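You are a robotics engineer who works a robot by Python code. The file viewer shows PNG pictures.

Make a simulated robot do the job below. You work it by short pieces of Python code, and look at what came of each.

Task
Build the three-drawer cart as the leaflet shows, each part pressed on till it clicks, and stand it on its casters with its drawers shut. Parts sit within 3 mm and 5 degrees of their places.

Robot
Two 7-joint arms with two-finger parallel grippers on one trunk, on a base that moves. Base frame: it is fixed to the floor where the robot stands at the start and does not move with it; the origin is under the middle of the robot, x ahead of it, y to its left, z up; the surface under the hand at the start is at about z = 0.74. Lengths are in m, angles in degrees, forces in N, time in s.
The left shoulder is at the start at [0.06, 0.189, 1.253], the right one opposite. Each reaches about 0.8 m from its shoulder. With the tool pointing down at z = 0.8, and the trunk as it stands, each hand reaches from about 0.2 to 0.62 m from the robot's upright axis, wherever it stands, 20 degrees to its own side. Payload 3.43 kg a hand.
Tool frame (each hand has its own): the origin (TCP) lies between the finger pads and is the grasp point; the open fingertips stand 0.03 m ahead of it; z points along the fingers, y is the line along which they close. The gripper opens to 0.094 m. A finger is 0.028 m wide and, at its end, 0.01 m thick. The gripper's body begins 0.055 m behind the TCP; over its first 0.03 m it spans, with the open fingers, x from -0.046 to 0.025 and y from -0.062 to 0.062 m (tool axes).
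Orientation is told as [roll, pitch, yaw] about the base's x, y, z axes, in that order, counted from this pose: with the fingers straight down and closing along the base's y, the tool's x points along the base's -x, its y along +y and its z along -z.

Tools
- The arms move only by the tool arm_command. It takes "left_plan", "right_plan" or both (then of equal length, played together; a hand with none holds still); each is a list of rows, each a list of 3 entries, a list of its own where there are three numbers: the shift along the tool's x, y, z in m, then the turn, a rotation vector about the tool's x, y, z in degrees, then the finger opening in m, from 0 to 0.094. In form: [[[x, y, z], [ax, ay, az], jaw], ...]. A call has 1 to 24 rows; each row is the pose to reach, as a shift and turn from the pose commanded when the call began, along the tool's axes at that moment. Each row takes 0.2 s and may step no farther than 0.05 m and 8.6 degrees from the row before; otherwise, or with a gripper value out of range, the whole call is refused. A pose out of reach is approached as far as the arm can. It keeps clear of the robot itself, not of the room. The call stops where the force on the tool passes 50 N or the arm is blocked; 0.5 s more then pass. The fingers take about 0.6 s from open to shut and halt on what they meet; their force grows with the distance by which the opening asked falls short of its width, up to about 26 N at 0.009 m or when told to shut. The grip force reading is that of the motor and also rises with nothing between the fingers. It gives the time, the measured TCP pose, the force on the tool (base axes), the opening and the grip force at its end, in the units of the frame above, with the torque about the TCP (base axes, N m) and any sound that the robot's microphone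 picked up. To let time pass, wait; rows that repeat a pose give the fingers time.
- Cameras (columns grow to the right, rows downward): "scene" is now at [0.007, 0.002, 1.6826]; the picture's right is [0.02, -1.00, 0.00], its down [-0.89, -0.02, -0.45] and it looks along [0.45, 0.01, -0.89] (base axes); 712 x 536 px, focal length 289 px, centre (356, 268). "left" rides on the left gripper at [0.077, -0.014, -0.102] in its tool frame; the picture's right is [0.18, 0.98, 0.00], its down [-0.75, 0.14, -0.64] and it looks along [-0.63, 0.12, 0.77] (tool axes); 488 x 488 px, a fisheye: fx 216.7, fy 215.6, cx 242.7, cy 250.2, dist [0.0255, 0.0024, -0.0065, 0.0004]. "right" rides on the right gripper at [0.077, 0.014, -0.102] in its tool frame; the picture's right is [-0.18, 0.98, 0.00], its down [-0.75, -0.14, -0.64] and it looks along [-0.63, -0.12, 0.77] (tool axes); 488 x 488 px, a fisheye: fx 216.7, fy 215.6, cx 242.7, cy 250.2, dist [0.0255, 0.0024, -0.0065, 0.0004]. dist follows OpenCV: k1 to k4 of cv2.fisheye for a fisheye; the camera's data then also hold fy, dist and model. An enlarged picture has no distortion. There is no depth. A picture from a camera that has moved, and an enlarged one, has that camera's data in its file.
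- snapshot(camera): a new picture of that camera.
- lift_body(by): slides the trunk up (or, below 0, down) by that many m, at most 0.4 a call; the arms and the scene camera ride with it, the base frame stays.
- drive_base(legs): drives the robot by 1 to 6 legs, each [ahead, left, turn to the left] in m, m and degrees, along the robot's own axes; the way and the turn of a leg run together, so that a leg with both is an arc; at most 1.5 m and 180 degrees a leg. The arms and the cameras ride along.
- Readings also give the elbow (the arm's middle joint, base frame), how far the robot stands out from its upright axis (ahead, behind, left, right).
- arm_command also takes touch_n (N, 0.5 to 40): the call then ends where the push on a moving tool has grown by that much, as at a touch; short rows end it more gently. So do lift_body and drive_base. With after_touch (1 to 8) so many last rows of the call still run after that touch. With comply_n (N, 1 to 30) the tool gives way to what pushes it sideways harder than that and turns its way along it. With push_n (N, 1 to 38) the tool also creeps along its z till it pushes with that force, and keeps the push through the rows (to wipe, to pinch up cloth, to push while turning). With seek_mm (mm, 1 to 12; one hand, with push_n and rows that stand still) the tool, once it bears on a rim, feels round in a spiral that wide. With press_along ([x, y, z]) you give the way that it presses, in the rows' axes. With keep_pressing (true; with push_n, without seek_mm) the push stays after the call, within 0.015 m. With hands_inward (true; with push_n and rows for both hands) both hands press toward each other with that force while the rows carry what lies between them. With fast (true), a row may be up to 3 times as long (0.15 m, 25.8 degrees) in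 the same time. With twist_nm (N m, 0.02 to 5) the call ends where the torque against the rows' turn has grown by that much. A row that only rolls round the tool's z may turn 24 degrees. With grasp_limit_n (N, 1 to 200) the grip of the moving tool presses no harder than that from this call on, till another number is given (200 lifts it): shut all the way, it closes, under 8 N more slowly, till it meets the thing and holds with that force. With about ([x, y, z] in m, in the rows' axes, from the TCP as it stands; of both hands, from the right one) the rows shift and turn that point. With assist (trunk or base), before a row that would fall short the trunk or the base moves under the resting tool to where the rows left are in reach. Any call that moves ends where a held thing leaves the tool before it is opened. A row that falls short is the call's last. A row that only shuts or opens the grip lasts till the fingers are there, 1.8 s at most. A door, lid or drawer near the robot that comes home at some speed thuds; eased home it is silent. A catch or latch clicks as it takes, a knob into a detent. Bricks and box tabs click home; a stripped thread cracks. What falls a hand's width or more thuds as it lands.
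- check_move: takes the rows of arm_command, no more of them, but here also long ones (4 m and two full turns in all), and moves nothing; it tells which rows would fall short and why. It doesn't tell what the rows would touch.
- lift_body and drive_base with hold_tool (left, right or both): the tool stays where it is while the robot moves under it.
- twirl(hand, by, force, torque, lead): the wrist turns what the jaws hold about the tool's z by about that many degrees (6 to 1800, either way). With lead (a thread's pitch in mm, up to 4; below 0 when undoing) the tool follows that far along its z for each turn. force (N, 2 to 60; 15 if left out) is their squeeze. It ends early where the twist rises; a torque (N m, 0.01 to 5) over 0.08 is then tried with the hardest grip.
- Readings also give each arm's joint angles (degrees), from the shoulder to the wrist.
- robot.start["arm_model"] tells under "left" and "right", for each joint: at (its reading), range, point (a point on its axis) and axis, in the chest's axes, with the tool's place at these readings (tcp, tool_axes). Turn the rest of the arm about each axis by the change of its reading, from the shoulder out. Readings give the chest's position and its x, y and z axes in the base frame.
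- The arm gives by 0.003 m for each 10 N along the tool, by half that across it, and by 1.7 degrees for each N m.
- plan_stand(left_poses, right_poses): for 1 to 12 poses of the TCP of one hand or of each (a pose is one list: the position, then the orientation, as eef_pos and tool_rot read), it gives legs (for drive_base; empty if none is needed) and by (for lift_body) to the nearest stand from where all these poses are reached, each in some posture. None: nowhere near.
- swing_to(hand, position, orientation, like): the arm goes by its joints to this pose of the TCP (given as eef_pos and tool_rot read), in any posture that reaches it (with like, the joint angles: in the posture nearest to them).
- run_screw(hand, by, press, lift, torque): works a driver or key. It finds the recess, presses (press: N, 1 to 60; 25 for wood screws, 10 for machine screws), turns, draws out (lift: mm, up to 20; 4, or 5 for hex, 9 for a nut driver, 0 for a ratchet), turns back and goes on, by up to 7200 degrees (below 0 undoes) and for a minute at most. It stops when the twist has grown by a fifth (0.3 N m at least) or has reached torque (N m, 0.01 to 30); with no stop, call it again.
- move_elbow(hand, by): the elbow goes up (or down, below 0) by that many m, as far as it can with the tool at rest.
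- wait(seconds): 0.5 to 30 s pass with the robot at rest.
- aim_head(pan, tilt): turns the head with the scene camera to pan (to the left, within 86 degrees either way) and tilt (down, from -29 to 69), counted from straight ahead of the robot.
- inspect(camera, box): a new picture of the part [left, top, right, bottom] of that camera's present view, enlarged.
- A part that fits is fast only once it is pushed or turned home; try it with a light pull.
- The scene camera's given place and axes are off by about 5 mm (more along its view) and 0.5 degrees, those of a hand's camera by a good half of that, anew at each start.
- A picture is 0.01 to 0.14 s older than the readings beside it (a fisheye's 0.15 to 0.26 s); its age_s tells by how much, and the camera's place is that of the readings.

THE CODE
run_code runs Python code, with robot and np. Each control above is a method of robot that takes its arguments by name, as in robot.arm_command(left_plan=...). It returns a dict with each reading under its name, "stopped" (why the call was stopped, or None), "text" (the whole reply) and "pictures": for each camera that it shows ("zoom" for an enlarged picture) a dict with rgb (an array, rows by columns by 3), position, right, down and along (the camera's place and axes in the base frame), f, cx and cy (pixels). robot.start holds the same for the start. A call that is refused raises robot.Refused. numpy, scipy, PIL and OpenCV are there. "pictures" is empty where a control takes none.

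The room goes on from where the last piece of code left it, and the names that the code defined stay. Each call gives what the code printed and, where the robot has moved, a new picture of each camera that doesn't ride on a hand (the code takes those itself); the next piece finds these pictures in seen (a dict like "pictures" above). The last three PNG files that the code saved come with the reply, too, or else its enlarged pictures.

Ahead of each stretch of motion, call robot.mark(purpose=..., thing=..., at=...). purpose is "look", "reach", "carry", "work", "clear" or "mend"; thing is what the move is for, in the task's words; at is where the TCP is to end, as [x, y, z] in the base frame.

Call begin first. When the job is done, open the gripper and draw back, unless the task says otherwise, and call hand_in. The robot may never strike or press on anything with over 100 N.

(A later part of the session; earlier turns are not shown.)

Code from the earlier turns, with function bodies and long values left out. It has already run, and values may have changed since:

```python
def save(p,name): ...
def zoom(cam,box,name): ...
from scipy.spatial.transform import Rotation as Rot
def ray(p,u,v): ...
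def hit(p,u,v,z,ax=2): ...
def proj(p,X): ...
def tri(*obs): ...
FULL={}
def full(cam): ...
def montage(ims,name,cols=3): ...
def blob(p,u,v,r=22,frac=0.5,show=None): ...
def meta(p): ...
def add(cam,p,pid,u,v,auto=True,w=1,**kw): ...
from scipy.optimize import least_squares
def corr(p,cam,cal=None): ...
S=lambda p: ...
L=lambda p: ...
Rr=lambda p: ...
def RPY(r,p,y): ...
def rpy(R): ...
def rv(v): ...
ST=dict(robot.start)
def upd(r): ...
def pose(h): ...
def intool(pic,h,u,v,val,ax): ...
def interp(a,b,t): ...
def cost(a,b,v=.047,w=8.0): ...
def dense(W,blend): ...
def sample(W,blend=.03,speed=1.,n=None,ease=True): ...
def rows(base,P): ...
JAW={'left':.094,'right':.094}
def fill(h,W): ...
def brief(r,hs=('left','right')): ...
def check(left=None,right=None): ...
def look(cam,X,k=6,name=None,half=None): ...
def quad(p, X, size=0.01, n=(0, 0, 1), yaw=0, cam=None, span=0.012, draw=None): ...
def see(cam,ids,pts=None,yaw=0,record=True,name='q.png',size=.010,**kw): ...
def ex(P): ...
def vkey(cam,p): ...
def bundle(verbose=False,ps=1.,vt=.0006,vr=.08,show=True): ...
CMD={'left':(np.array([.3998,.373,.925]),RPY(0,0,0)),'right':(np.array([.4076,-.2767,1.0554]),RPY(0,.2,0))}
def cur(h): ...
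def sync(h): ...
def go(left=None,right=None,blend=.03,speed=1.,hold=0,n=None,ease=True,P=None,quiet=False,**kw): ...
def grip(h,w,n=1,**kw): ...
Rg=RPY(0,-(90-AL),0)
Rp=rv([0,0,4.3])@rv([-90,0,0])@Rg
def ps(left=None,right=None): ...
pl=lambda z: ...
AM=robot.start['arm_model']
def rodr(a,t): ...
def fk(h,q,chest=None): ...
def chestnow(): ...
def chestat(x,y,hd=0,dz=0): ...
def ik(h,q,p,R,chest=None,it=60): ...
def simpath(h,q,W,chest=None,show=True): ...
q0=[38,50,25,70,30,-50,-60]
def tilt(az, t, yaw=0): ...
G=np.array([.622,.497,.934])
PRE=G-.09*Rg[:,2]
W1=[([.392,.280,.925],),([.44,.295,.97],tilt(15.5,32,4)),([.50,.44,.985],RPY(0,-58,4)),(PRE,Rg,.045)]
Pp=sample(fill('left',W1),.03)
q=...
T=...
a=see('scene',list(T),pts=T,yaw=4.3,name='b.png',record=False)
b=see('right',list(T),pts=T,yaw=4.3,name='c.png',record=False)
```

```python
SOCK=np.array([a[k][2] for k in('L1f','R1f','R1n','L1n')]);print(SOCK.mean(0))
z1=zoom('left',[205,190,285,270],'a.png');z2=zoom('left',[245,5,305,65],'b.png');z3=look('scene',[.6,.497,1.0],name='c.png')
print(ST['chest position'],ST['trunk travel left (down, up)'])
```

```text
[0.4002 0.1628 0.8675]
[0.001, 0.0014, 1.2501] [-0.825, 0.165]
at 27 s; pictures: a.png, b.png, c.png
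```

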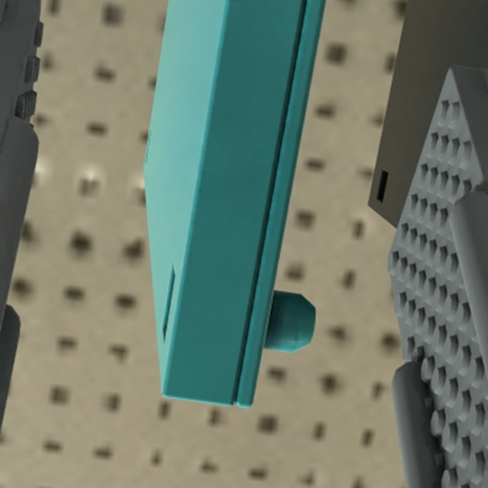

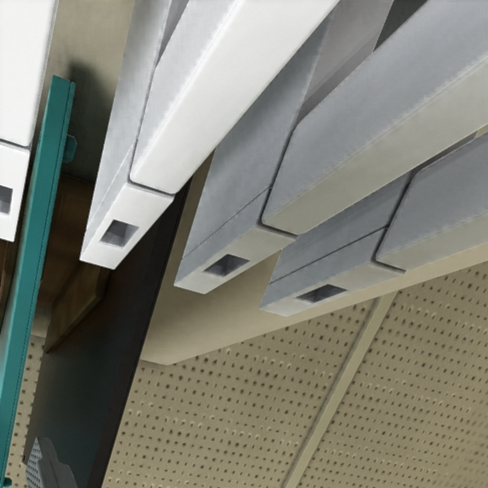

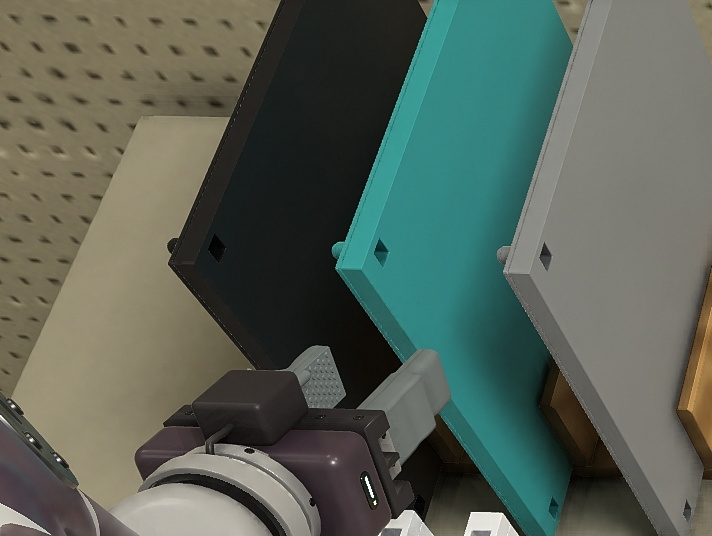

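```python
q1,q2,q3=L(z1),L(z2),S(z3)
A,e=tri((q1,162,396),(q3,359,270));print(A,e);Bq,e=tri((q1,252,407),(q3,335,268));print(Bq,e)
x=A[0]
print('bottom',hit(q2,54,75,x,0),hit(q2,75,82,x,0))
print('far top',hit(q1,145,172,A[2]))
print('peg',[hit(q1,*s,x+.019,0) for s in[(275,291),(266,349),(315,322),(313,306),(311,342),(297,351)]])
print('black',hit(q3,193,265,A[2]),hit(q3,168,263,A[2]),'grey',hit(q3,526,274,A[2]),hit(q3,503,273,A[2]))
print('rack',hit(q3,678,407,.4,1),hit(q3,541,403,.485,1))
```

```text
[0.5991 0.4941 1.0008] [0.0, 0.0]
[0.6003 0.5076 1.0006] [0.0007, 0.0007]
bottom [0.5991 0.4964 0.7467] [0.5991 0.5091 0.7465]
far top [0.8917 0.4951 1.0008]
peg [array([0.6181, 0.5112, 0.9858]), array([0.6181, 0.5114, 0.9958]), array([0.6181, 0.5188, 0.99  ]), array([0.6181, 0.518 , 0.9873]), array([0.6181, 0.5188, 0.9935]), array([0.6181, 0.5167, 0.9954])]
black [0.5999 0.5789 1.0008] [0.6009 0.5919 1.0008] grey [0.599  0.4092 1.0008] [0.5993 0.4209 1.0008]
rack [0.6531 0.4    0.8227] [0.6546 0.485  0.8215]
at 27 s; pictures: none, as the robot has not moved
```

```python
MOUNT={'left':np.array([.077,-.014,-.102]),'right':np.array([.077,.014,-.102])}
print('tcp by camera',FULL['left']['position']-pose('left')[1]@MOUNT['left'])
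G=np.array([.6245,.5025,.9315])
r=go(left=[(G-.05*Rg[:,2],),(G,)],blend=.02,speed=.7)
r=grip('left',0)
robot.mark(purpose='carry',thing='teal shelf',at=[.277,.21,.875])
r=go(left=[(G+[0,0,.035],)],speed=.4,hold=2)
full('left');full('scene');z1=zoom('left',[170,130,330,290],'a.png');z3=look('scene',[.7,.497,1.0],k=4,name='b.png')
```

```text
tcp by camera [0.5393 0.4937 0.9718]
t 28.7 stopped: None
  left [0.6243, 0.5009, 0.9312] [-0.1, -65.1, -0.1] F [0.3, 0.2, 0.1] T [-0.03, 0.0, -0.03] w 0.045 g 0.1 q [39.7, 76.7, 26.0, 41.3, -61.4, -41.4, 34.6]
  | left joints allow a turn about the tool's z of: [220.0, -140.0]
  read-cmd left [-0.2 -1.6 -0.3 -0.  -0.1 -0.2]
t 29.6 stopped: None
  left [0.6238, 0.5011, 0.9318] [-0.1, -64.9, 0.1] F [0.5, 0.5, -0.1] T [0.0, 0.0, -0.01] w 0.0181 g 25.8 q [39.6, 76.7, 26.0, 41.4, -61.4, -41.3, 34.7]
  | left_mean force: [-0.08, -0.05, -0.07]
  | right_mean force: [-0.05, 0.22, -0.14]
  | left joints allow a turn about the tool's z of: [220.0, -140.0]
  read-cmd left [-0.7 -1.4  0.3 -0.   0.1  0. ]
t 30.8 stopped: None
  left [0.6231, 0.5011, 0.966] [-0.4, -64.7, 0.4] F [-0.4, 0.2, -3.2] T [-0.03, 0.3, -0.02] w 0.0181 g 26.5 q [39.7, 68.5, 28.5, 47.1, -61.5, -41.2, 34.8]
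  | left_mean force: [-0.35, -0.3, -2.21]
  | right_mean force: [-0.05, 0.22, 0.14]
  | left joints allow a turn about the tool's z of: [230.0, -140.0]
  read-cmd left [-1.4 -1.4 -0.5 -0.2  0.3  0. ]
at 31 s; pictures: scene, a.png, b.png
```

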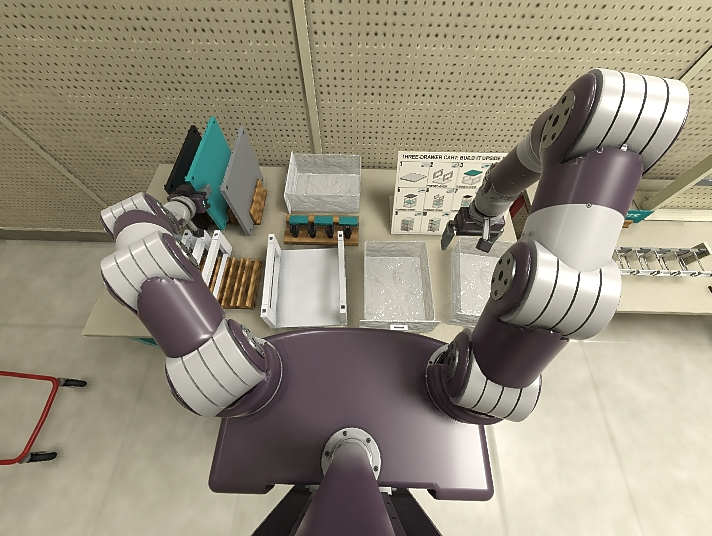

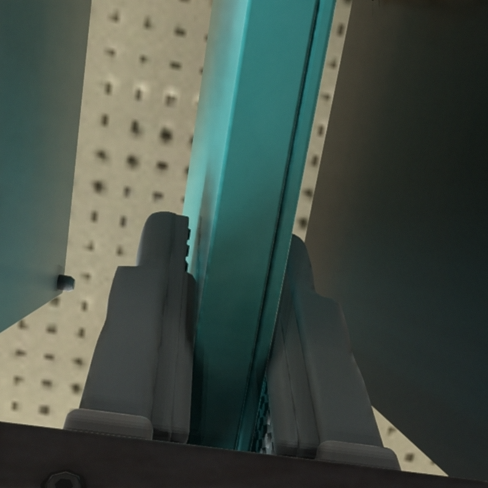

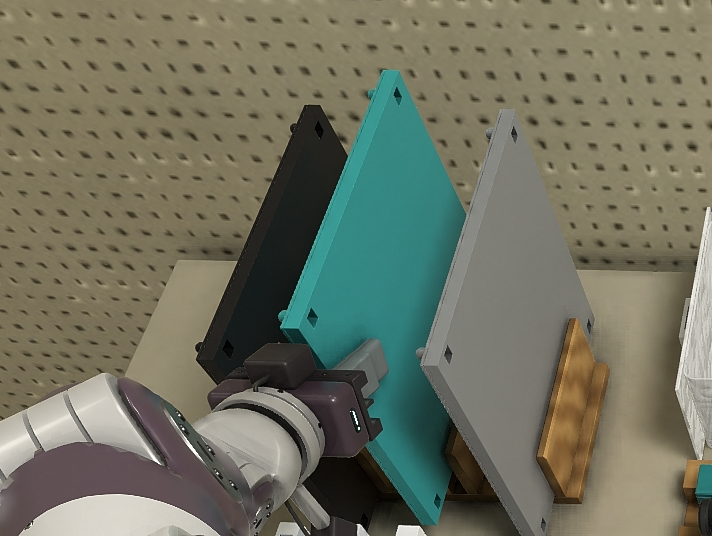

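```python
def shelf_tcp(c,yaw,z,off=(-.119,.056)): return np.array([c[0],c[1],z])+rv([0,0,yaw])@np.array([*off,0]), rv([0,0,yaw])@rv([-90,0,0])@Rg
Cc=SOCK.mean(0);YW=4.39
p1,Rp=shelf_tcp(Cc,YW,1.02);p2,_=shelf_tcp(Cc,YW,.8745+.024)
W=[(G+[0,0,.14],),([.315,.5025,1.075],),(p1,Rp),(p2,)]
r=check(left=W)
if 'every row' in r['text']:
    r=go(left=W,blend=[.03,.02,.04],speed=.8,hold=2)
    full('left');full('scene');full('right');save(FULL['left'],'a.png');z1=zoom('scene',[240,215,380,335],'b.png');z2=zoom('right',[330,60,480,210],'c.png')
```

```text
every row is in reach
t 37.4 stopped: None
  left [0.2786, 0.2084, 0.898] [-89.8, 0.0, 69.1] F [0.2, 0.5, -2.4] T [0.12, 0.33, 0.02] w 0.0181 g 26.2 q [75.2, 77.8, 63.5, 74.8, -94.9, -86.2, 53.9]
  | left_mean force: [0.03, 0.14, -3.01]
  | right_mean force: [0.14, 0.08, -0.02]
  | left joints allow a turn about the tool's z of: [240.0, -130.0]
  read-cmd left [ 1.4 -1.2 -0.5  0.1  0.2 -0.3]
at 37 s; pictures: scene, a.png, b.png, c.png
```

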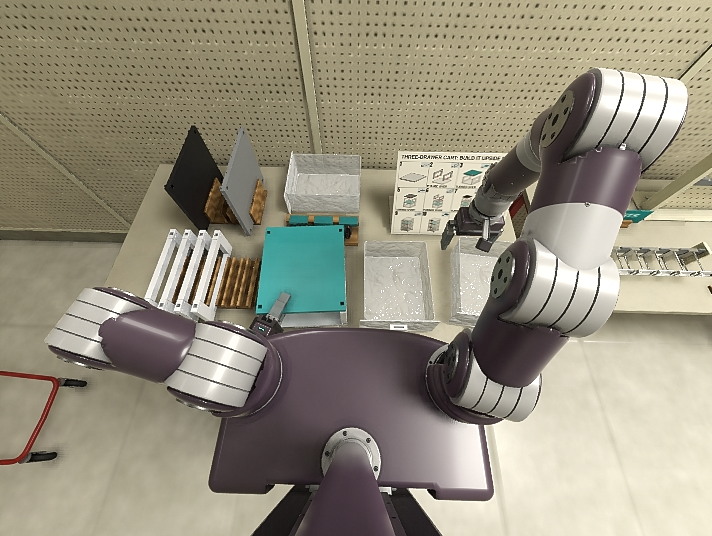

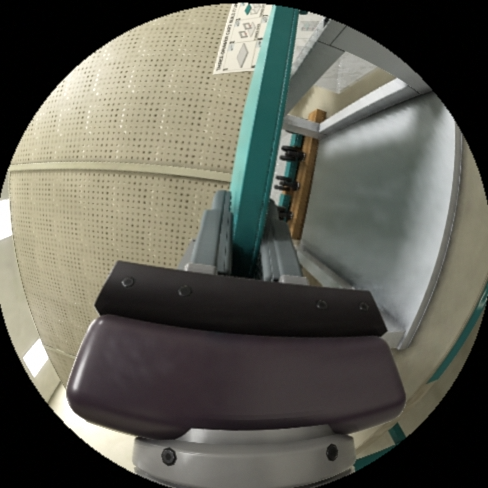

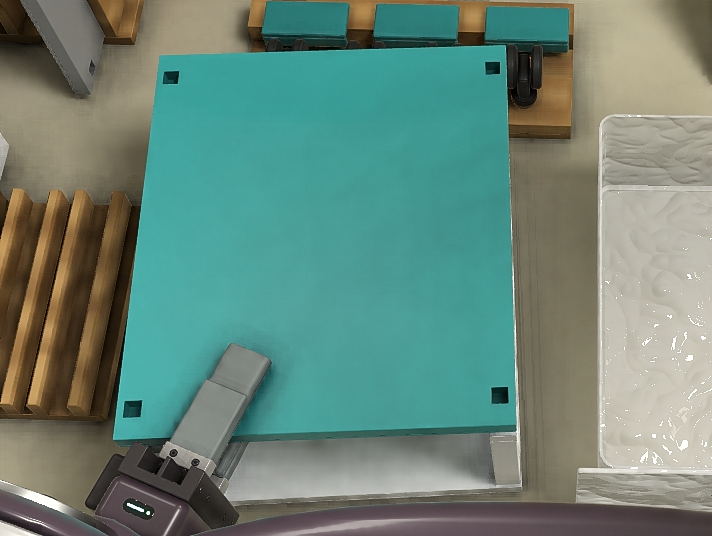

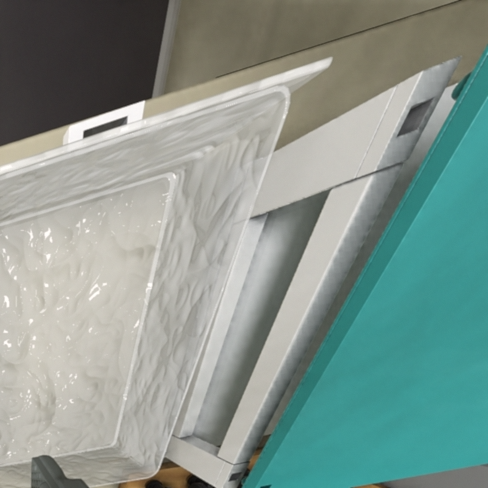

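```python
MODEL=np.array([[.1247,.1152,0],[.1247,-.1152,0],[-.1247,-.1152,0],[-.1247,.1152,0]])
def corners(c,yaw): return np.array(c)+MODEL@rv([0,0,yaw]).T
def fitplate(c,yaw,use,zprior=None,tiltsig=5.,tag=''):
    X=corners(c,yaw);T={str(i):X[i] for i in range(4)};ob=[]
    for cam,idx in use.items():
        o=see(cam,[str(i) for i in idx],pts=T,yaw=yaw,record=False,name='q_%s.png'%cam)
        ob+=[(int(k),*ray(corr(v[0],cam),*v[1])) for k,v in o.items()]
    def pts(x): return x[:3]+MODEL@(rv([0,0,x[5]])@rv([x[3],x[4],0])).T
    def f(x):
        P=pts(x);r=[]
        for i,o,d in ob: e=P[i]-o;r+=list((e-d*(e@d))*1000)
        if zprior is not None: r.append((x[2]-zprior[0])*.3/zprior[1])
        return r+[x[3]*.3/tiltsig,x[4]*.3/tiltsig]
    s=least_squares(f,np.r_[c,0,0,yaw],x_scale=[1e-3]*3+[.3]*3,loss='soft_l1',f_scale=.7)
    print('centre',s.x[:3],'roll,pitch,yaw',np.round(s.x[3:],2),'res',np.round(np.abs(s.fun).max(),2));print(pts(s.x));return s.x
x=fitplate([.4015,.1616,.905],4.2,{'scene':[0,1,2,3],'right':[0,1]})
print(SOCK)
```

```text
scene 0 [0.5148 0.2852 0.905 ] off mm [-2.6 -0.4  0. ] size 10.8 score 17.3
scene 1 [0.5297 0.0557 0.905 ] off mm [-4.6 -0.1  0. ] size 10.8 score 17.6
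scene 2 [0.2811 0.039  0.905 ] off mm [-4.5  1.5  0. ] size 10.8 score 17.9
scene 3 [0.2661 0.2694 0.905 ] off mm [-2.6  2.   0. ] size 11.2 score 18.3
right 0 [0.5249 0.2794 0.905 ] off mm [ 7.5 -6.3  0. ] size 8.8 score 0.8
right 1 [0.5301 0.0559 0.905 ] off mm [-4.2  0.1  0. ] size 10.4 score 15.3
centre [0.3988 0.1629 0.9036] roll,pitch,yaw [-0.34 -0.26  3.54] res 9.77
[[0.5161 0.2855 0.9034]
 [0.5304 0.0556 0.9048]
 [0.2814 0.0402 0.9037]
 [0.2672 0.2702 0.9023]]
[[0.5159 0.2874 0.8675]
 [0.5334 0.0574 0.8675]
 [0.2843 0.0384 0.8675]
 [0.267  0.2681 0.8675]]
at 37 s; pictures: q_scene.png, q_right.png
```

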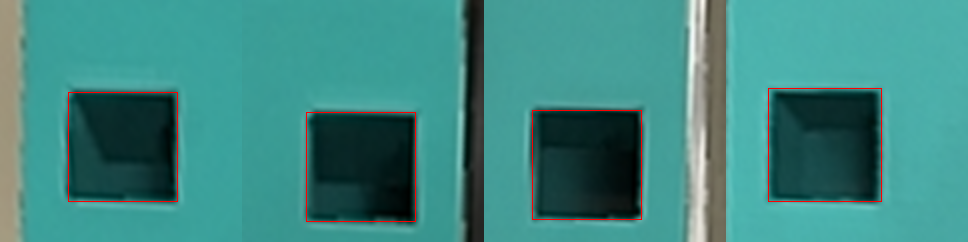

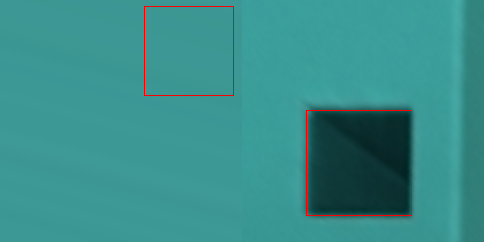

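```python
x=fitplate([.398,.1625,.905],3.6,{'scene':[0,1,2,3],'right':[1]},tiltsig=.5)
def corrected(h,x,c,yaw,level=False):
    p,R=CMD[h];D=rv([0,0,yaw-x[5]])
    if level: D=rv([0,0,yaw])@rv([x[3],x[4],0]).T@rv([0,0,-x[5]])
    return np.array([c[0],c[1],x[2]])+D@(p-x[:3]),D@R
p,R=corrected('left',x,Cc,YW);print(p,CMD['left'][0])
robot.mark(purpose='work',thing='teal shelf',at=[float(p[0]),float(p[1]),.875])
top=x[2];dz=[-.004,-.008,-.011,-.013,-.015,-.017,-.019,-.021,-.023,-.025,-.027]
print('seat at dz',.8675+.014-top)
r=go(P={'left':[(p+[0,0,d],R,0) for d in dz]},touch_n=7)
```

```text
scene 0 [0.515  0.2853 0.905 ] off mm [-0.2 -0.   0. ] size 10.8 score 17.4
scene 1 [0.5297 0.0556 0.905 ] off mm [-0.   0.2  0. ] size 10.8 score 18.0
scene 2 [0.2812 0.0389 0.905 ] off mm [ 0.4 -0.8  0. ] size 10.8 score 17.9
scene 3 [0.2659 0.2694 0.905 ] off mm [-0.4 -0.2  0. ] size 10.8 score 18.5
right 1 [0.5301 0.0558 0.905 ] off mm [0.4 0.4 0. ] size 10.4 score 15.8
centre [0.3977 0.1621 0.9057] roll,pitch,yaw [0.06 0.15 3.77] res 0.18
[[0.5145 0.2853 0.9055]
 [0.5297 0.0554 0.9053]
 [0.2808 0.039  0.9059]
 [0.2657 0.2689 0.9062]]
[0.2792 0.209  0.8985] [0.2772 0.2096 0.8985]
seat at dz -0.02423265877101255
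t 39.9 stopped: None
  left [0.277, 0.2069, 0.8738] [-90.6, -0.2, 69.9] F [-0.3, 0.5, 2.4] T [0.03, 0.06, -0.01] w 0.0181 g 26.0 q [74.2, 85.0, 61.1, 68.6, -93.9, -88.1, 55.2]
  | left joints allow a turn about the tool's z of: [240.0, -120.0]
  read-cmd left [-2.2 -2.1  2.3 -0.  -0.6 -0.1]
at 40 s; pictures: scene, q_scene.png, q_right.png
```

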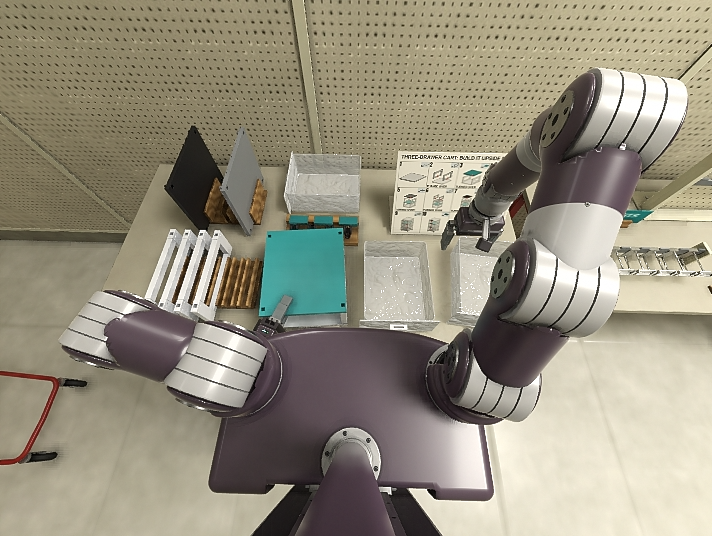

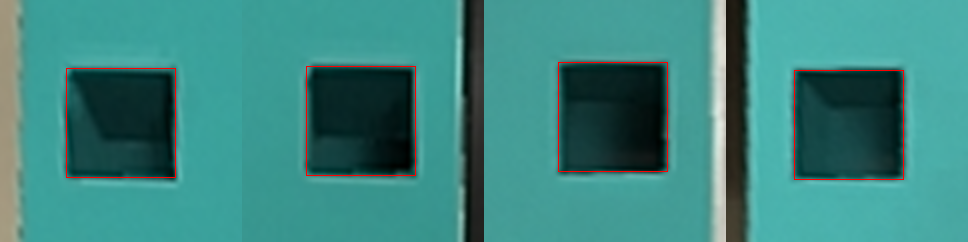

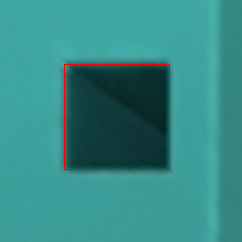

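```python
full('left');full('scene');full('right')
x=fitplate([.399,.1615,.882],4.3,{'scene':[0,1,2,3],'right':[1]},tiltsig=1)
z2=zoom('right',[330,60,480,210],'a.png');z1=zoom('left',[250,20,400,170],'b.png');z3=zoom('scene',[240,215,380,335],'c.png')
```

```text
scene 0 [0.5155 0.288  0.882 ] off mm [0.8 2.3 0. ] size 10.8 score 16.9
scene 1 [0.5342 0.0581 0.882 ] off mm [2.2 2.2 0. ] size 10.4 score 17.0
scene 2 [0.2845 0.0378 0.882 ] off mm [1.2 0.5 0. ] size 10.8 score 17.7
scene 3 [0.2658 0.2674 0.882 ] off mm [-0.2  0.4  0. ] size 11.2 score 18.0
right 1 [0.5339 0.0595 0.882 ] off mm [1.9 3.6 0. ] size 10.4 score 15.2
centre [0.3995 0.1627 0.8826] roll,pitch,yaw [ 0.   -0.38  4.63] res 0.16
[[0.5145 0.2876 0.8835]
 [0.5331 0.0579 0.8834]
 [0.2845 0.0378 0.8818]
 [0.2659 0.2675 0.8818]]
at 40 s; pictures: a.png, b.png, c.png
```

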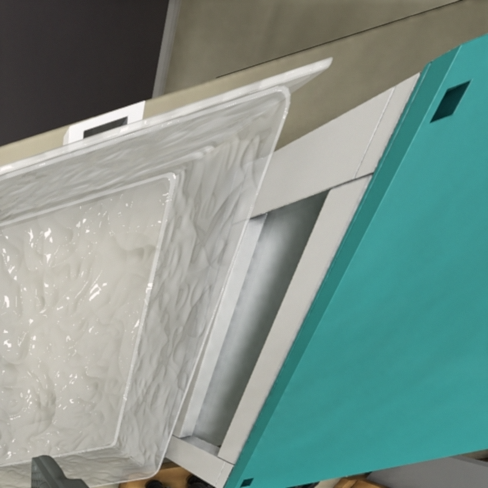

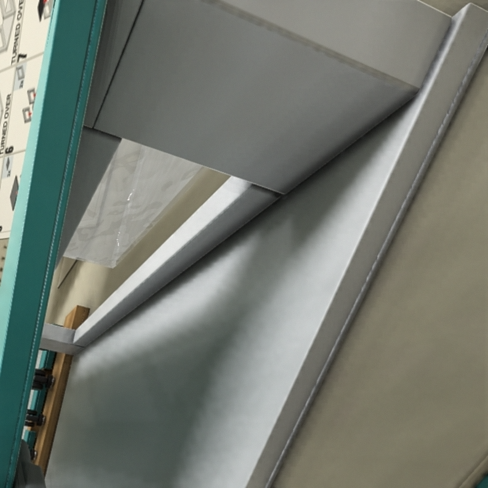

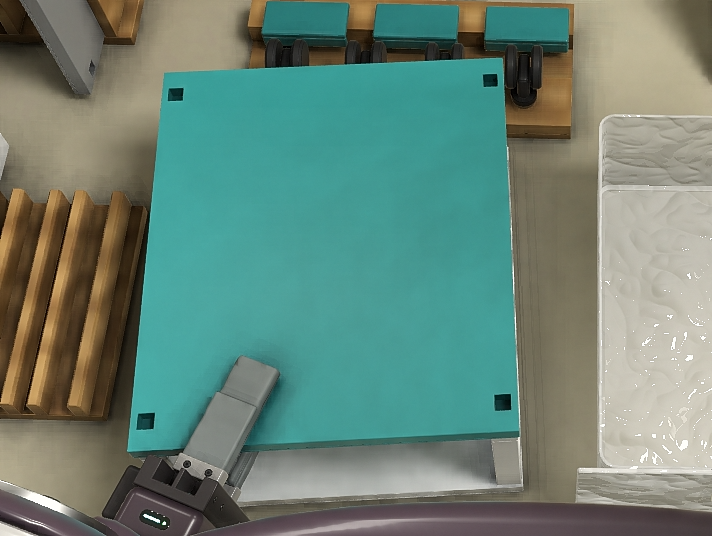

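```python
p,R=CMD['left']
r=go(P={'left':[(p+[0,0,-d],R,0) for d in (.0015,.003,.004,.005,.006,.006)]},touch_n=20)
```

```text
t 41.3 stopped: stopped in row 4 (left hand): the force on the tool changed by as much as was asked; the commanded pose now lies on the row's line, as far along as the tool got
  left [0.2769, 0.2069, 0.8737] [-90.6, -0.2, 69.9] F [2.1, -0.2, 4.0] T [0.05, 0.27, 0.0] w 0.0181 g 26.0 q [74.4, 84.9, 61.1, 68.7, -94.0, -88.0, 55.1]
  | left joints allow a turn about the tool's z of: [240.0, -120.0]
  | stopped in row 4 (left hand): the force on the tool changed by as much as was asked; the commanded pose now lies on the row's line, as far along as the tool got
  read-cmd left [0. 0. 0. 0. 0. 0.]
at 41 s; pictures: scene
```

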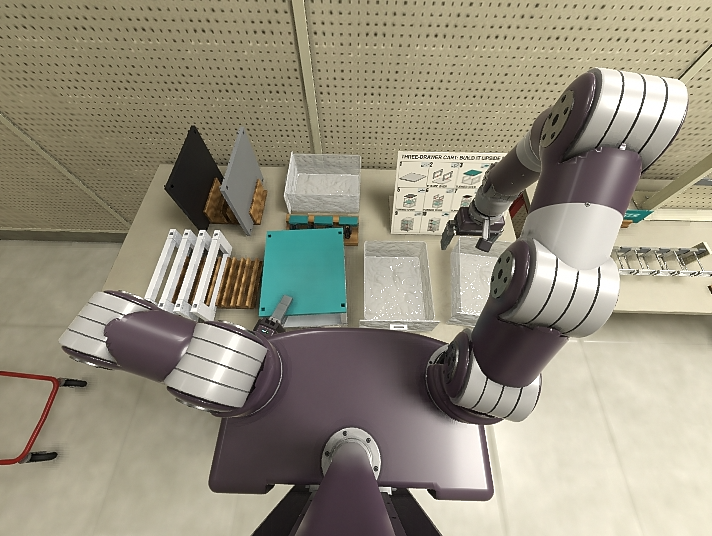

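```python
def jpath(h,qs,n,jaw,chest=None):
    # tool poses along a smooth joint path through qs
    from scipy.interpolate import CubicSpline
    qs=np.array(qs,float);s=np.r_[0,np.cumsum(np.linalg.norm(np.diff(qs,axis=0),axis=1))];cs=CubicSpline(s/s[-1],qs,bc_type='natural')
    return [(*fk(h,cs(t),chest)[:2],jaw) for t in np.linspace(0,1,n)]
def extremes(h,s):
    p,R=s[:2];P=[[x,y,.035] for x in(-.014,.014) for y in(-s[2]/2-.01,s[2]/2+.01)]+[[x,y,-.055] for x in(-.046,.025) for y in(-.062,.062)]+[MOUNT[h]+[.02,0,.01]]
    return p+np.array(P)@R.T
p,R=CMD['left'];pr=p-.08*R[:,2]
qn=np.array(ST['left_joint angles']);qa,e=ik('left',qn,pr,R);print(np.round(qa),e)
F2=np.array([.402,.4746,.854])
qb,e=ik('left',[40,45,30,85,0,20,-40],F2+[0,0,.09],RPY(0,0,0));print(np.round(qb),e)
qm=np.array([72,55,45,90,-45,-45,-5.])
JP=jpath('left',[qa,qm,qb],13,.04)
for s in JP: E=extremes('left',s);print(np.round(s[0],3),np.round(s[1][:,2],2),'minz',round(E[:,2].min(),3),'maxx',round(E[:,0].max(),3),'miny',round(E[:,1].min(),3))
r=check(left=[(pr,R)]+[s[:2] for s in JP[1:]]+[(F2,RPY(0,0,0))])
r=check(right=[([.40,.0,1.0],RPY(0,0,20)),([.40,.163,.92],RPY(0,0,30))])
```

```text
[ 114.   84.   57.   69. -130.  -70.   67.] 7.628349808708807e-06
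[ 40.  49.  24.  77.  -0.  30. -40.] 1.1189716670821921e-05
[0.202 0.234 0.873] [ 0.94 -0.34  0.01] minz 0.81 maxx 0.24 miny 0.175
[0.213 0.278 0.867] [ 0.96 -0.25 -0.12] minz 0.808 maxx 0.252 miny 0.207
[0.223 0.32  0.86 ] [ 0.95 -0.16 -0.25] minz 0.81 maxx 0.266 miny 0.242
[0.233 0.36  0.854] [ 0.92 -0.07 -0.39] minz 0.811 maxx 0.278 miny 0.279
[0.242 0.398 0.849] [ 0.86  0.01 -0.51] minz 0.805 maxx 0.288 miny 0.318
[0.249 0.433 0.846] [ 0.77  0.09 -0.63] minz 0.803 maxx 0.296 miny 0.358
[0.257 0.465 0.845] [ 0.67  0.16 -0.73] minz 0.805 maxx 0.302 miny 0.39
[0.267 0.493 0.847] [ 0.55  0.21 -0.81] minz 0.81 maxx 0.308 miny 0.416
[0.281 0.516 0.854] [ 0.42  0.24 -0.88] minz 0.813 maxx 0.317 miny 0.438
[0.302 0.528 0.866] [ 0.29  0.24 -0.93] minz 0.823 maxx 0.343 miny 0.452
[0.329 0.528 0.884] [ 0.17  0.2  -0.96] minz 0.842 maxx 0.374 miny 0.453
[0.363 0.51  0.91 ] [ 0.07  0.12 -0.99] minz 0.871 maxx 0.41 miny 0.44
[0.402 0.475 0.944] [ 0.  0. -1.] minz 0.909 maxx 0.448 miny 0.413
every row is in reach
every row is in reach
at 41 s; pictures: scene
```

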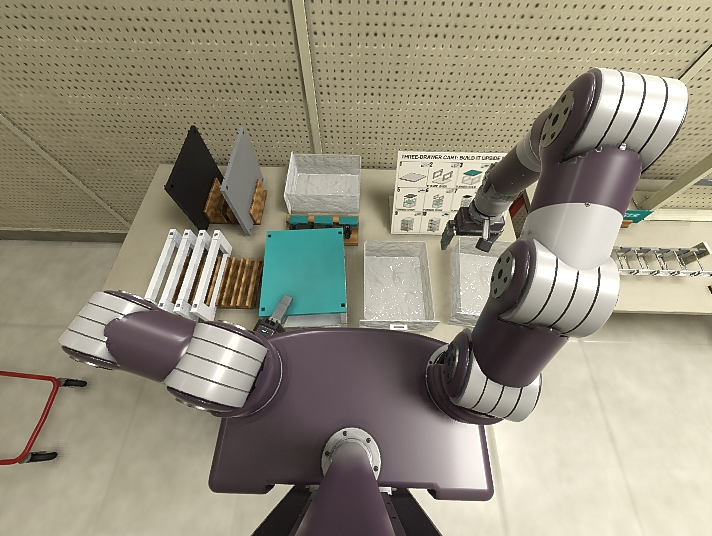

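```python
def preview(h,W,blend=.03,chest=None,q=None,speed=1.):
    Pp=sample(fill(h,W),blend,speed);q=np.array(ST[h+'_joint angles']) if q is None else q
    for s in Pp:
        q,e=ik(h,q,s[0],s[1],chest);E=extremes(h,s);print(np.round(s[0],3),np.round(q),'%.3f'%e,'minz %.3f maxx %.3f y %.3f %.3f'%(E[:,2].min(),E[:,0].max(),E[:,1].min(),E[:,1].max()))
    return Pp
JAW['left']=.04
Rt=tilt(43,38,-12)
Rm=interp((pr,R,0),(pr,Rt,0),.4)[1]
WL=[(pr,R,.04),([.24,.35,.965],Rm),([.385,.47,.985],Rt),(F2+[0,0,.075],RPY(0,0,0),.035)]
Pp=preview('left',WL,[.015,.04,.03]);JAW['left']=0
r=check(left=[s[:2] for s in Pp]+[(F2,)])
```

```text
[0.253 0.216 0.873] [  89.   85.   61.   69. -107.  -80.   57.] 0.000 minz 0.811 maxx 0.291 y 0.156 0.278
[0.211 0.232 0.873] [ 110.   84.   58.   70. -126.  -71.   65.] 0.000 minz 0.811 maxx 0.249 y 0.172 0.294
[0.208 0.252 0.887] [ 107.   74.   59.   75. -123.  -69.   61.] 0.000 minz 0.827 maxx 0.246 y 0.195 0.323
[0.214 0.27  0.901] [ 102.   65.   61.   79. -118.  -67.   55.] 0.000 minz 0.846 maxx 0.253 y 0.216 0.347
[0.219 0.288 0.915] [  97.   56.   63.   84. -113.  -65.   51.] 0.000 minz 0.865 maxx 0.260 y 0.236 0.371
[0.225 0.305 0.929] [  93.   48.   63.   88. -109.  -62.   47.] 0.000 minz 0.885 maxx 0.266 y 0.257 0.392
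[0.231 0.323 0.943] [  90.   40.   64.   92. -105.  -60.   44.] 0.000 minz 0.899 maxx 0.272 y 0.277 0.413
[0.239 0.34  0.955] [  86.   33.   64.   95. -101.  -57.   41.] 0.000 minz 0.909 maxx 0.280 y 0.297 0.430
[0.25  0.354 0.963] [ 82.  27.  64.  97. -96. -53.  38.] 0.000 minz 0.917 maxx 0.290 y 0.308 0.444
[0.262 0.368 0.968] [ 77.  22.  65.  98. -90. -50.  35.] 0.000 minz 0.922 maxx 0.302 y 0.316 0.455
[0.277 0.38  0.97 ] [ 72.  18.  66.  98. -84. -45.  31.] 0.000 minz 0.926 maxx 0.316 y 0.324 0.464
[0.292 0.393 0.972] [ 66.  14.  67.  97. -78. -41.  27.] 0.000 minz 0.930 maxx 0.329 y 0.332 0.470
[0.306 0.405 0.974] [ 61.  10.  69.  95. -71. -36.  22.] 0.000 minz 0.934 maxx 0.343 y 0.341 0.476
[0.321 0.417 0.976] [ 57.   7.  72.  92. -64. -30.  15.] 0.000 minz 0.939 maxx 0.356 y 0.350 0.480
[0.336 0.429 0.978] [ 52.   3.  76.  87. -56. -25.   8.] 0.000 minz 0.938 maxx 0.369 y 0.360 0.484
[0.351 0.442 0.98 ] [ 48.  -0.  82.  80. -46. -19.  -3.] 0.000 minz 0.937 maxx 0.382 y 0.365 0.492
[0.366 0.454 0.982] [ 44.  -4.  89.  71. -31. -13. -18.] 0.000 minz 0.936 maxx 0.395 y 0.371 0.500
[0.383 0.467 0.976] [ 41.  -2.  95.  55. -24.   0. -26.] 0.004 minz 0.929 maxx 0.412 y 0.382 0.510
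[0.391 0.471 0.964] [ 39.   6.  92.  48. -11.  12. -36.] 0.000 minz 0.919 maxx 0.424 y 0.390 0.518
[0.395 0.473 0.953] [ 39.  13.  89.  39.  -5.  23. -40.] 0.000 minz 0.911 maxx 0.433 y 0.396 0.524
[0.398 0.474 0.942] [ 39.  22.  85.  31.  -2.  34. -40.] 0.000 minz 0.903 maxx 0.441 y 0.403 0.530
[0.401 0.474 0.933] [ 40.  30.  80.  25.  -1.  43. -40.] 0.000 minz 0.897 maxx 0.446 y 0.409 0.534
[0.402 0.475 0.929] [ 40.  34.  76.  24.  -0.  46. -40.] 0.000 minz 0.894 maxx 0.448 y 0.413 0.537
every row is in reach
at 41 s; pictures: scene
```

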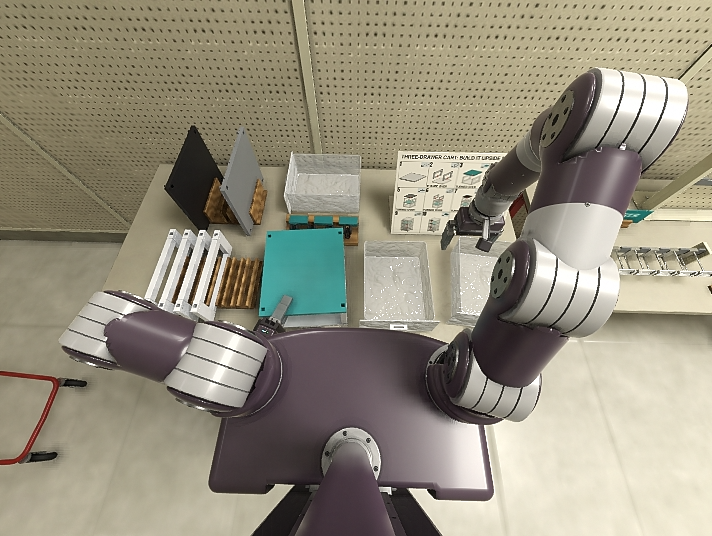

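```python
JAW['left']=.04
pr=p-.085*R[:,2];Rt=tilt(42,55,-18);Rm=interp((pr,R,0),(pr,Rt,0),.35)[1]
WL=[(pr,R,.04),([.21,.33,.96],Rm),([.39,.487,.99],Rt),(F2+[0,0,.075],RPY(0,0,0),.035)]
Pp=preview('left',WL,[.015,.04,.03])
WR=[([.42,-.1,1.03],RPY(0,0,5),.03),([.40,.163,.975],RPY(0,0,15),0),([.40,.163,.926],)]
rc=check(left=[s[:2] for s in Pp[:23]]+[(F2,RPY(0,0,0))]);JAW['left']=0
if 'every row' in rc['text']:
    robot.mark(purpose='clear',thing='teal shelf',at=pr.tolist())
    r=grip('left',.04,quiet=True);print([l for l in r['text'].split('\n') if 'heard' in l])
    robot.mark(purpose='reach',thing='teal shelf (right hand) and third side frame (left hand)',at=[.40,.163,.926])
    r=go(left=WL,right=WR,blend=[.015,.04,.03])
    full('scene');zoom('scene',[385,145,530,240],'a.png');zoom('scene',[455,150,530,206],'b.png');zoom('scene',[440,185,520,245],'c.png')
```

```text
[0.253 0.216 0.873] [  90.   85.   61.   69. -107.  -79.   57.] 0.000 minz 0.811 maxx 0.291 y 0.156 0.278
[0.209 0.232 0.873] [ 111.   84.   57.   70. -127.  -71.   66.] 0.000 minz 0.810 maxx 0.247 y 0.172 0.294
[0.199 0.251 0.886] [ 111.   75.   59.   74. -127.  -68.   61.] 0.000 minz 0.826 maxx 0.237 y 0.192 0.321
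[0.201 0.266 0.901] [ 108.   66.   62.   79. -122.  -66.   55.] 0.000 minz 0.844 maxx 0.241 y 0.209 0.343
[0.203 0.282 0.915] [ 105.   58.   64.   84. -118.  -63.   48.] 0.000 minz 0.863 maxx 0.244 y 0.226 0.364
[0.206 0.297 0.93 ] [ 102.   49.   65.   88. -113.  -61.   43.] 0.000 minz 0.883 maxx 0.246 y 0.243 0.383
[0.209 0.313 0.943] [  99.   41.   66.   92. -109.  -59.   37.] 0.000 minz 0.899 maxx 0.250 y 0.261 0.401
[0.216 0.328 0.954] [  96.   34.   68.   95. -103.  -58.   32.] 0.000 minz 0.909 maxx 0.257 y 0.278 0.416
[0.226 0.342 0.961] [ 91.  27.  69.  97. -96. -56.  26.] 0.000 minz 0.917 maxx 0.268 y 0.290 0.429
[0.24  0.357 0.965] [ 86.  22.  71.  98. -88. -55.  21.] 0.000 minz 0.922 maxx 0.282 y 0.299 0.440
[0.256 0.371 0.968] [ 80.  17.  73.  98. -80. -53.  15.] 0.000 minz 0.926 maxx 0.297 y 0.308 0.449
[0.273 0.385 0.97 ] [ 74.  13.  75.  97. -71. -51.   9.] 0.000 minz 0.931 maxx 0.313 y 0.319 0.457
[0.289 0.399 0.973] [ 68.   9.  77.  96. -62. -48.   3.] 0.000 minz 0.937 maxx 0.328 y 0.330 0.463
[0.305 0.412 0.976] [ 63.   6.  79.  94. -53. -45.  -4.] 0.000 minz 0.939 maxx 0.343 y 0.342 0.468
[0.321 0.426 0.978] [ 58.   4.  81.  91. -43. -43. -13.] 0.000 minz 0.938 maxx 0.358 y 0.351 0.476
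[0.337 0.44  0.981] [ 53.   3.  83.  87. -33. -41. -22.] 0.000 minz 0.938 maxx 0.373 y 0.358 0.486
[0.353 0.454 0.984] [ 49.   3.  85.  83. -22. -39. -33.] 0.000 minz 0.938 maxx 0.387 y 0.366 0.498
[0.369 0.468 0.986] [ 46.   4.  86.  78. -12. -39. -45.] 0.000 minz 0.940 maxx 0.402 y 0.377 0.514
[0.386 0.481 0.982] [ 42.   7.  84.  73.  -1. -31. -55.] 0.000 minz 0.934 maxx 0.418 y 0.388 0.526
[0.392 0.482 0.973] [ 40.   9.  81.  69.   7. -19. -60.] 0.000 minz 0.926 maxx 0.423 y 0.392 0.527
[0.395 0.482 0.964] [ 40.  15.  74.  69.  20. -10. -71.] 0.000 minz 0.918 maxx 0.423 y 0.395 0.524
[0.397 0.48  0.956] [ 39.  28.  51.  81.  35.  -6. -83.] 0.000 minz 0.911 maxx 0.430 y 0.398 0.526
[0.398 0.478 0.948] [  39.   56.    1.  108.   56.   -3. -101.] 0.000 minz 0.905 maxx 0.437 y 0.401 0.529
[0.4   0.477 0.939] [  38.   65.  -12.  112.  133.   -5. -172.] 0.017 minz 0.900 maxx 0.443 y 0.406 0.533
[0.401 0.475 0.932] [  37.   66.  -12.  110.  143.   -9. -172.] 0.045 minz 0.896 maxx 0.446 y 0.410 0.535
[0.402 0.475 0.929] [  37.   67.  -12.  107.  152.  -13. -172.] 0.071 minz 0.894 maxx 0.448 y 0.413 0.537
left hand would fall short: row 24 (row 24: the arm can't take that pose from this posture; short by 0.089 m and 18.0 degrees; another posture of the arm reaches the last pose; with assist the robot looks for a place from which the rows are in reach)
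at 41 s; pictures: scene
```

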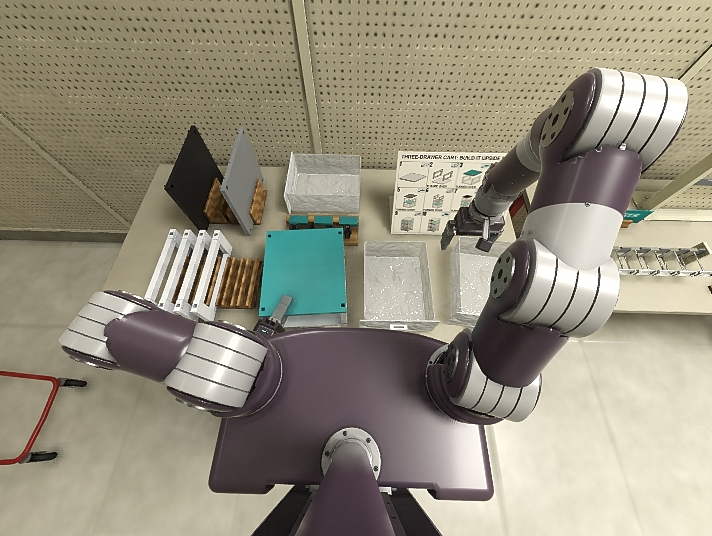

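```python
def resample(D,speed=1.,n=None):
    s=np.r_[0,np.cumsum([cost(D[i],D[i+1]) for i in range(len(D)-1)])];T=s[-1]
    def prof(n):
        w=np.ones(n)
        if n>=3: w[0]=.55;w[-1]=.4
        if n>=6: w[-2]=.8
        return w
    if n is None:
        n=1
        while T/prof(n).sum()>speed: n+=1
    w=prof(n);out=[]
    for x in np.cumsum(w)/w.sum()*T:
        k=min(max(np.searchsorted(s,x)-1,0),len(D)-2);out.append(interp(D[k],D[k+1],np.clip((x-s[k])/(s[k+1]-s[k]),0,1)))
    return out
def jdense(h,qs,p0=None,p1=None,jaw=(.04,.04),chest=None,n=80):
    from scipy.interpolate import PchipInterpolator as PI
    qs=np.array(qs,float);s=np.r_[0,np.cumsum(np.linalg.norm(np.diff(qs,axis=0),axis=1))];cs=PI(s/s[-1],qs);T=np.linspace(0,1,n)
    D=[fk(h,cs(t),chest)[:2] for t in T];out=[]
    d0=(p0[0]-D[0][0],Rot.from_matrix(p0[1]@D[0][1].T).as_rotvec()) if p0 else (np.zeros(3),)*2
    d1=(p1[0]-D[-1][0],Rot.from_matrix(p1[1]@D[-1][1].T).as_rotvec()) if p1 else (np.zeros(3),)*2
    for t,(a,Ra) in zip(T,D): out.append((a+d0[0]*(1-t)+d1[0]*t,Rot.from_rotvec(d0[1]*(1-t)+d1[1]*t).as_matrix()@Ra,jaw[0]+(jaw[1]-jaw[0])*t))
    return out
def show(h,Pp,q=None,chest=None):
    q=np.array(ST[h+'_joint angles']) if q is None else q
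    for s in Pp:
        q,e=ik(h,q,s[0],s[1],chest);E=extremes(h,s);print(np.round(s[0],3),np.round(q),'%.3f'%e,'minz %.3f maxx %.3f y %.3f %.3f'%(E[:,2].min(),E[:,0].max(),E[:,1].min(),E[:,1].max()))
    return q
pu=np.array([.203,.29,.93]);Ru=interp((pr,R,0),(pr,Rt,0),.17)[1]
q1,e=ik('left',[103,50,64,88,-113,-62,43],pu,Ru)
TOP=(F2+[0,0,.075],RPY(0,0,0));qb,e=ik('left',[40,45,32,80,0,24,-40],*TOP)
D=dense([(p,R,.04),(pr,R,.04),(pu,Ru,.04)],.015)+jdense('left',[q1,[62,24,55,100,-45,-42,-15],[42,26,40,94,0,-8,-42],qb],(pu,Ru),TOP,(.04,.035))[1:]
PL=resample(D);print(len(PL));show('left',PL)
rc=check(left=[s[:2] for s in PL[:23]]+[(F2,RPY(0,0,0))])
```

```text
23
[0.253 0.216 0.873] [  89.   85.   61.   69. -107.  -80.   57.] 0.000 minz 0.811 maxx 0.291 y 0.156 0.278
[0.21  0.231 0.873] [ 111.   84.   58.   69. -127.  -71.   65.] 0.000 minz 0.810 maxx 0.248 y 0.172 0.293
[0.199 0.252 0.89 ] [ 111.   75.   59.   75. -127.  -68.   62.] 0.000 minz 0.829 maxx 0.237 y 0.193 0.321
[0.201 0.27  0.909] [ 107.   65.   61.   80. -122.  -66.   56.] 0.000 minz 0.851 maxx 0.240 y 0.212 0.346
[0.203 0.288 0.928] [ 104.   55.   63.   86. -118.  -64.   50.] 0.000 minz 0.875 maxx 0.243 y 0.231 0.370
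[0.212 0.307 0.935] [ 100.   50.   64.   88. -112.  -64.   44.] 0.000 minz 0.886 maxx 0.252 y 0.251 0.393
[0.221 0.326 0.939] [  96.   45.   65.   89. -107.  -64.   39.] 0.000 minz 0.896 maxx 0.262 y 0.272 0.413
[0.231 0.345 0.943] [  93.   40.   66.   89. -101.  -63.   33.] 0.000 minz 0.900 maxx 0.272 y 0.292 0.432
[0.241 0.363 0.946] [ 89.  35.  67.  90. -95. -61.  28.] 0.000 minz 0.903 maxx 0.282 y 0.310 0.449
[0.252 0.38  0.95 ] [ 85.  31.  68.  90. -90. -59.  23.] 0.000 minz 0.908 maxx 0.293 y 0.323 0.464
[0.263 0.398 0.954] [ 82.  27.  69.  90. -84. -57.  18.] 0.000 minz 0.914 maxx 0.303 y 0.337 0.478
[0.274 0.415 0.959] [ 78.  23.  70.  90. -78. -54.  13.] 0.000 minz 0.920 maxx 0.314 y 0.351 0.489
[0.286 0.432 0.964] [ 74.  19.  71.  90. -72. -50.   8.] 0.000 minz 0.927 maxx 0.325 y 0.365 0.499
[0.298 0.448 0.968] [ 70.  15.  72.  89. -65. -46.   3.] 0.000 minz 0.934 maxx 0.337 y 0.379 0.507
[0.311 0.462 0.971] [ 65.  12.  74.  87. -56. -40.  -3.] 0.000 minz 0.932 maxx 0.348 y 0.390 0.514
[0.325 0.473 0.97 ] [ 59.  10.  76.  84. -46. -33. -10.] 0.000 minz 0.929 maxx 0.360 y 0.396 0.521
[0.342 0.488 0.975] [ 53.   7.  78.  78. -34. -22. -17.] 0.000 minz 0.931 maxx 0.375 y 0.407 0.530
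[0.374 0.494 0.99 ] [ 45.   4.  81.  68. -18.  -5. -26.] 0.000 minz 0.945 maxx 0.404 y 0.413 0.534
[0.4   0.489 1.003] [ 41.  22.  47.  85. -12.   0. -30.] 0.000 minz 0.959 maxx 0.429 y 0.412 0.535
[0.407 0.486 0.985] [ 40.  33.  35.  86.  -0.   9. -41.] 0.000 minz 0.943 maxx 0.440 y 0.412 0.537
[0.407 0.481 0.959] [ 40.  40.  32.  80.  -0.  18. -41.] 0.000 minz 0.920 maxx 0.447 y 0.412 0.538
[0.404 0.477 0.939] [ 40.  46.  30.  75.  -0.  26. -40.] 0.000 minz 0.902 maxx 0.449 y 0.413 0.537
[0.402 0.475 0.929] [ 40.  49.  28.  73.  -0.  29. -40.] 0.000 minz 0.894 maxx 0.448 y 0.413 0.537
every row is in reach
at 41 s; pictures: scene
```

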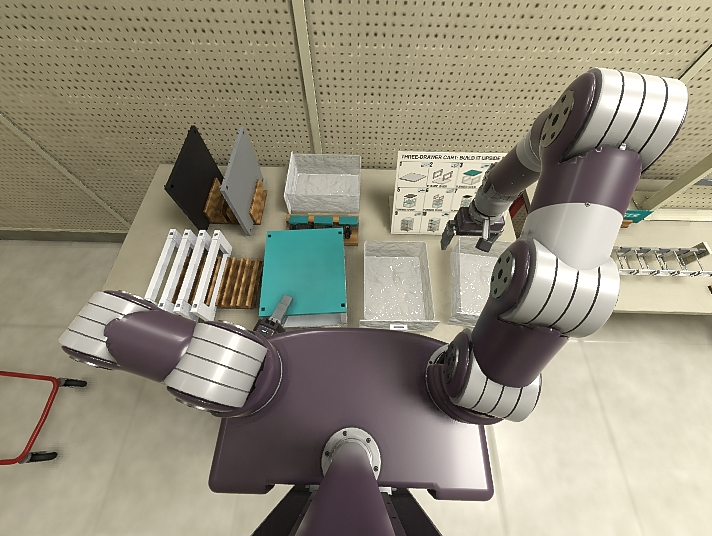

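```python
def heard(r): return [l for l in r['text'].split('\n') if 'heard' in l]
PR=sample(fill('right',WR),.04,n=len(PL))
robot.mark(purpose='clear',thing='teal shelf',at=pr.tolist())
r=grip('left',.04,quiet=True);print(heard(r))
robot.mark(purpose='reach',thing='teal shelf (right hand) and third side frame (left hand)',at=[.40,.163,.926])
r=go(P={'left':PL,'right':PR})
full('scene');zoom('scene',[385,145,530,240],'a.png');zoom('scene',[455,150,530,206],'b.png');zoom('scene',[440,185,520,245],'c.png')
```

```text
[]
t 48.6 stopped: None
  left [0.4047, 0.4741, 0.9255] [-0.2, 0.8, 0.2] F [0.2, 0.2, -0.9] T [0.02, -0.02, 0.03] w 0.036 g 0.0 q [39.6, 51.6, 25.7, 74.3, -0.8, 28.8, -38.6]
  right [0.3988, 0.1632, 0.9264] [-0.1, 0.0, 14.8] F [0.6, 0.9, 0.2] T [0.01, 0.04, 0.0] w 0.0 g 18.7 q [-46.1, 63.0, 11.5, 70.7, 0.0, 34.6, 31.2]
  | left joints allow a turn about the tool's z of: [130.0, -210.0]
  | right joints allow a turn about the tool's z of: [140.0, -200.0]
  read-cmd left [ 2.7 -0.5 -3.5 -0.2  0.8  0.2]
  read-cmd right [-1.2  0.2  0.4 -0.1 -0.  -0.2]
at 49 s; pictures: scene, a.png, b.png, c.png
```

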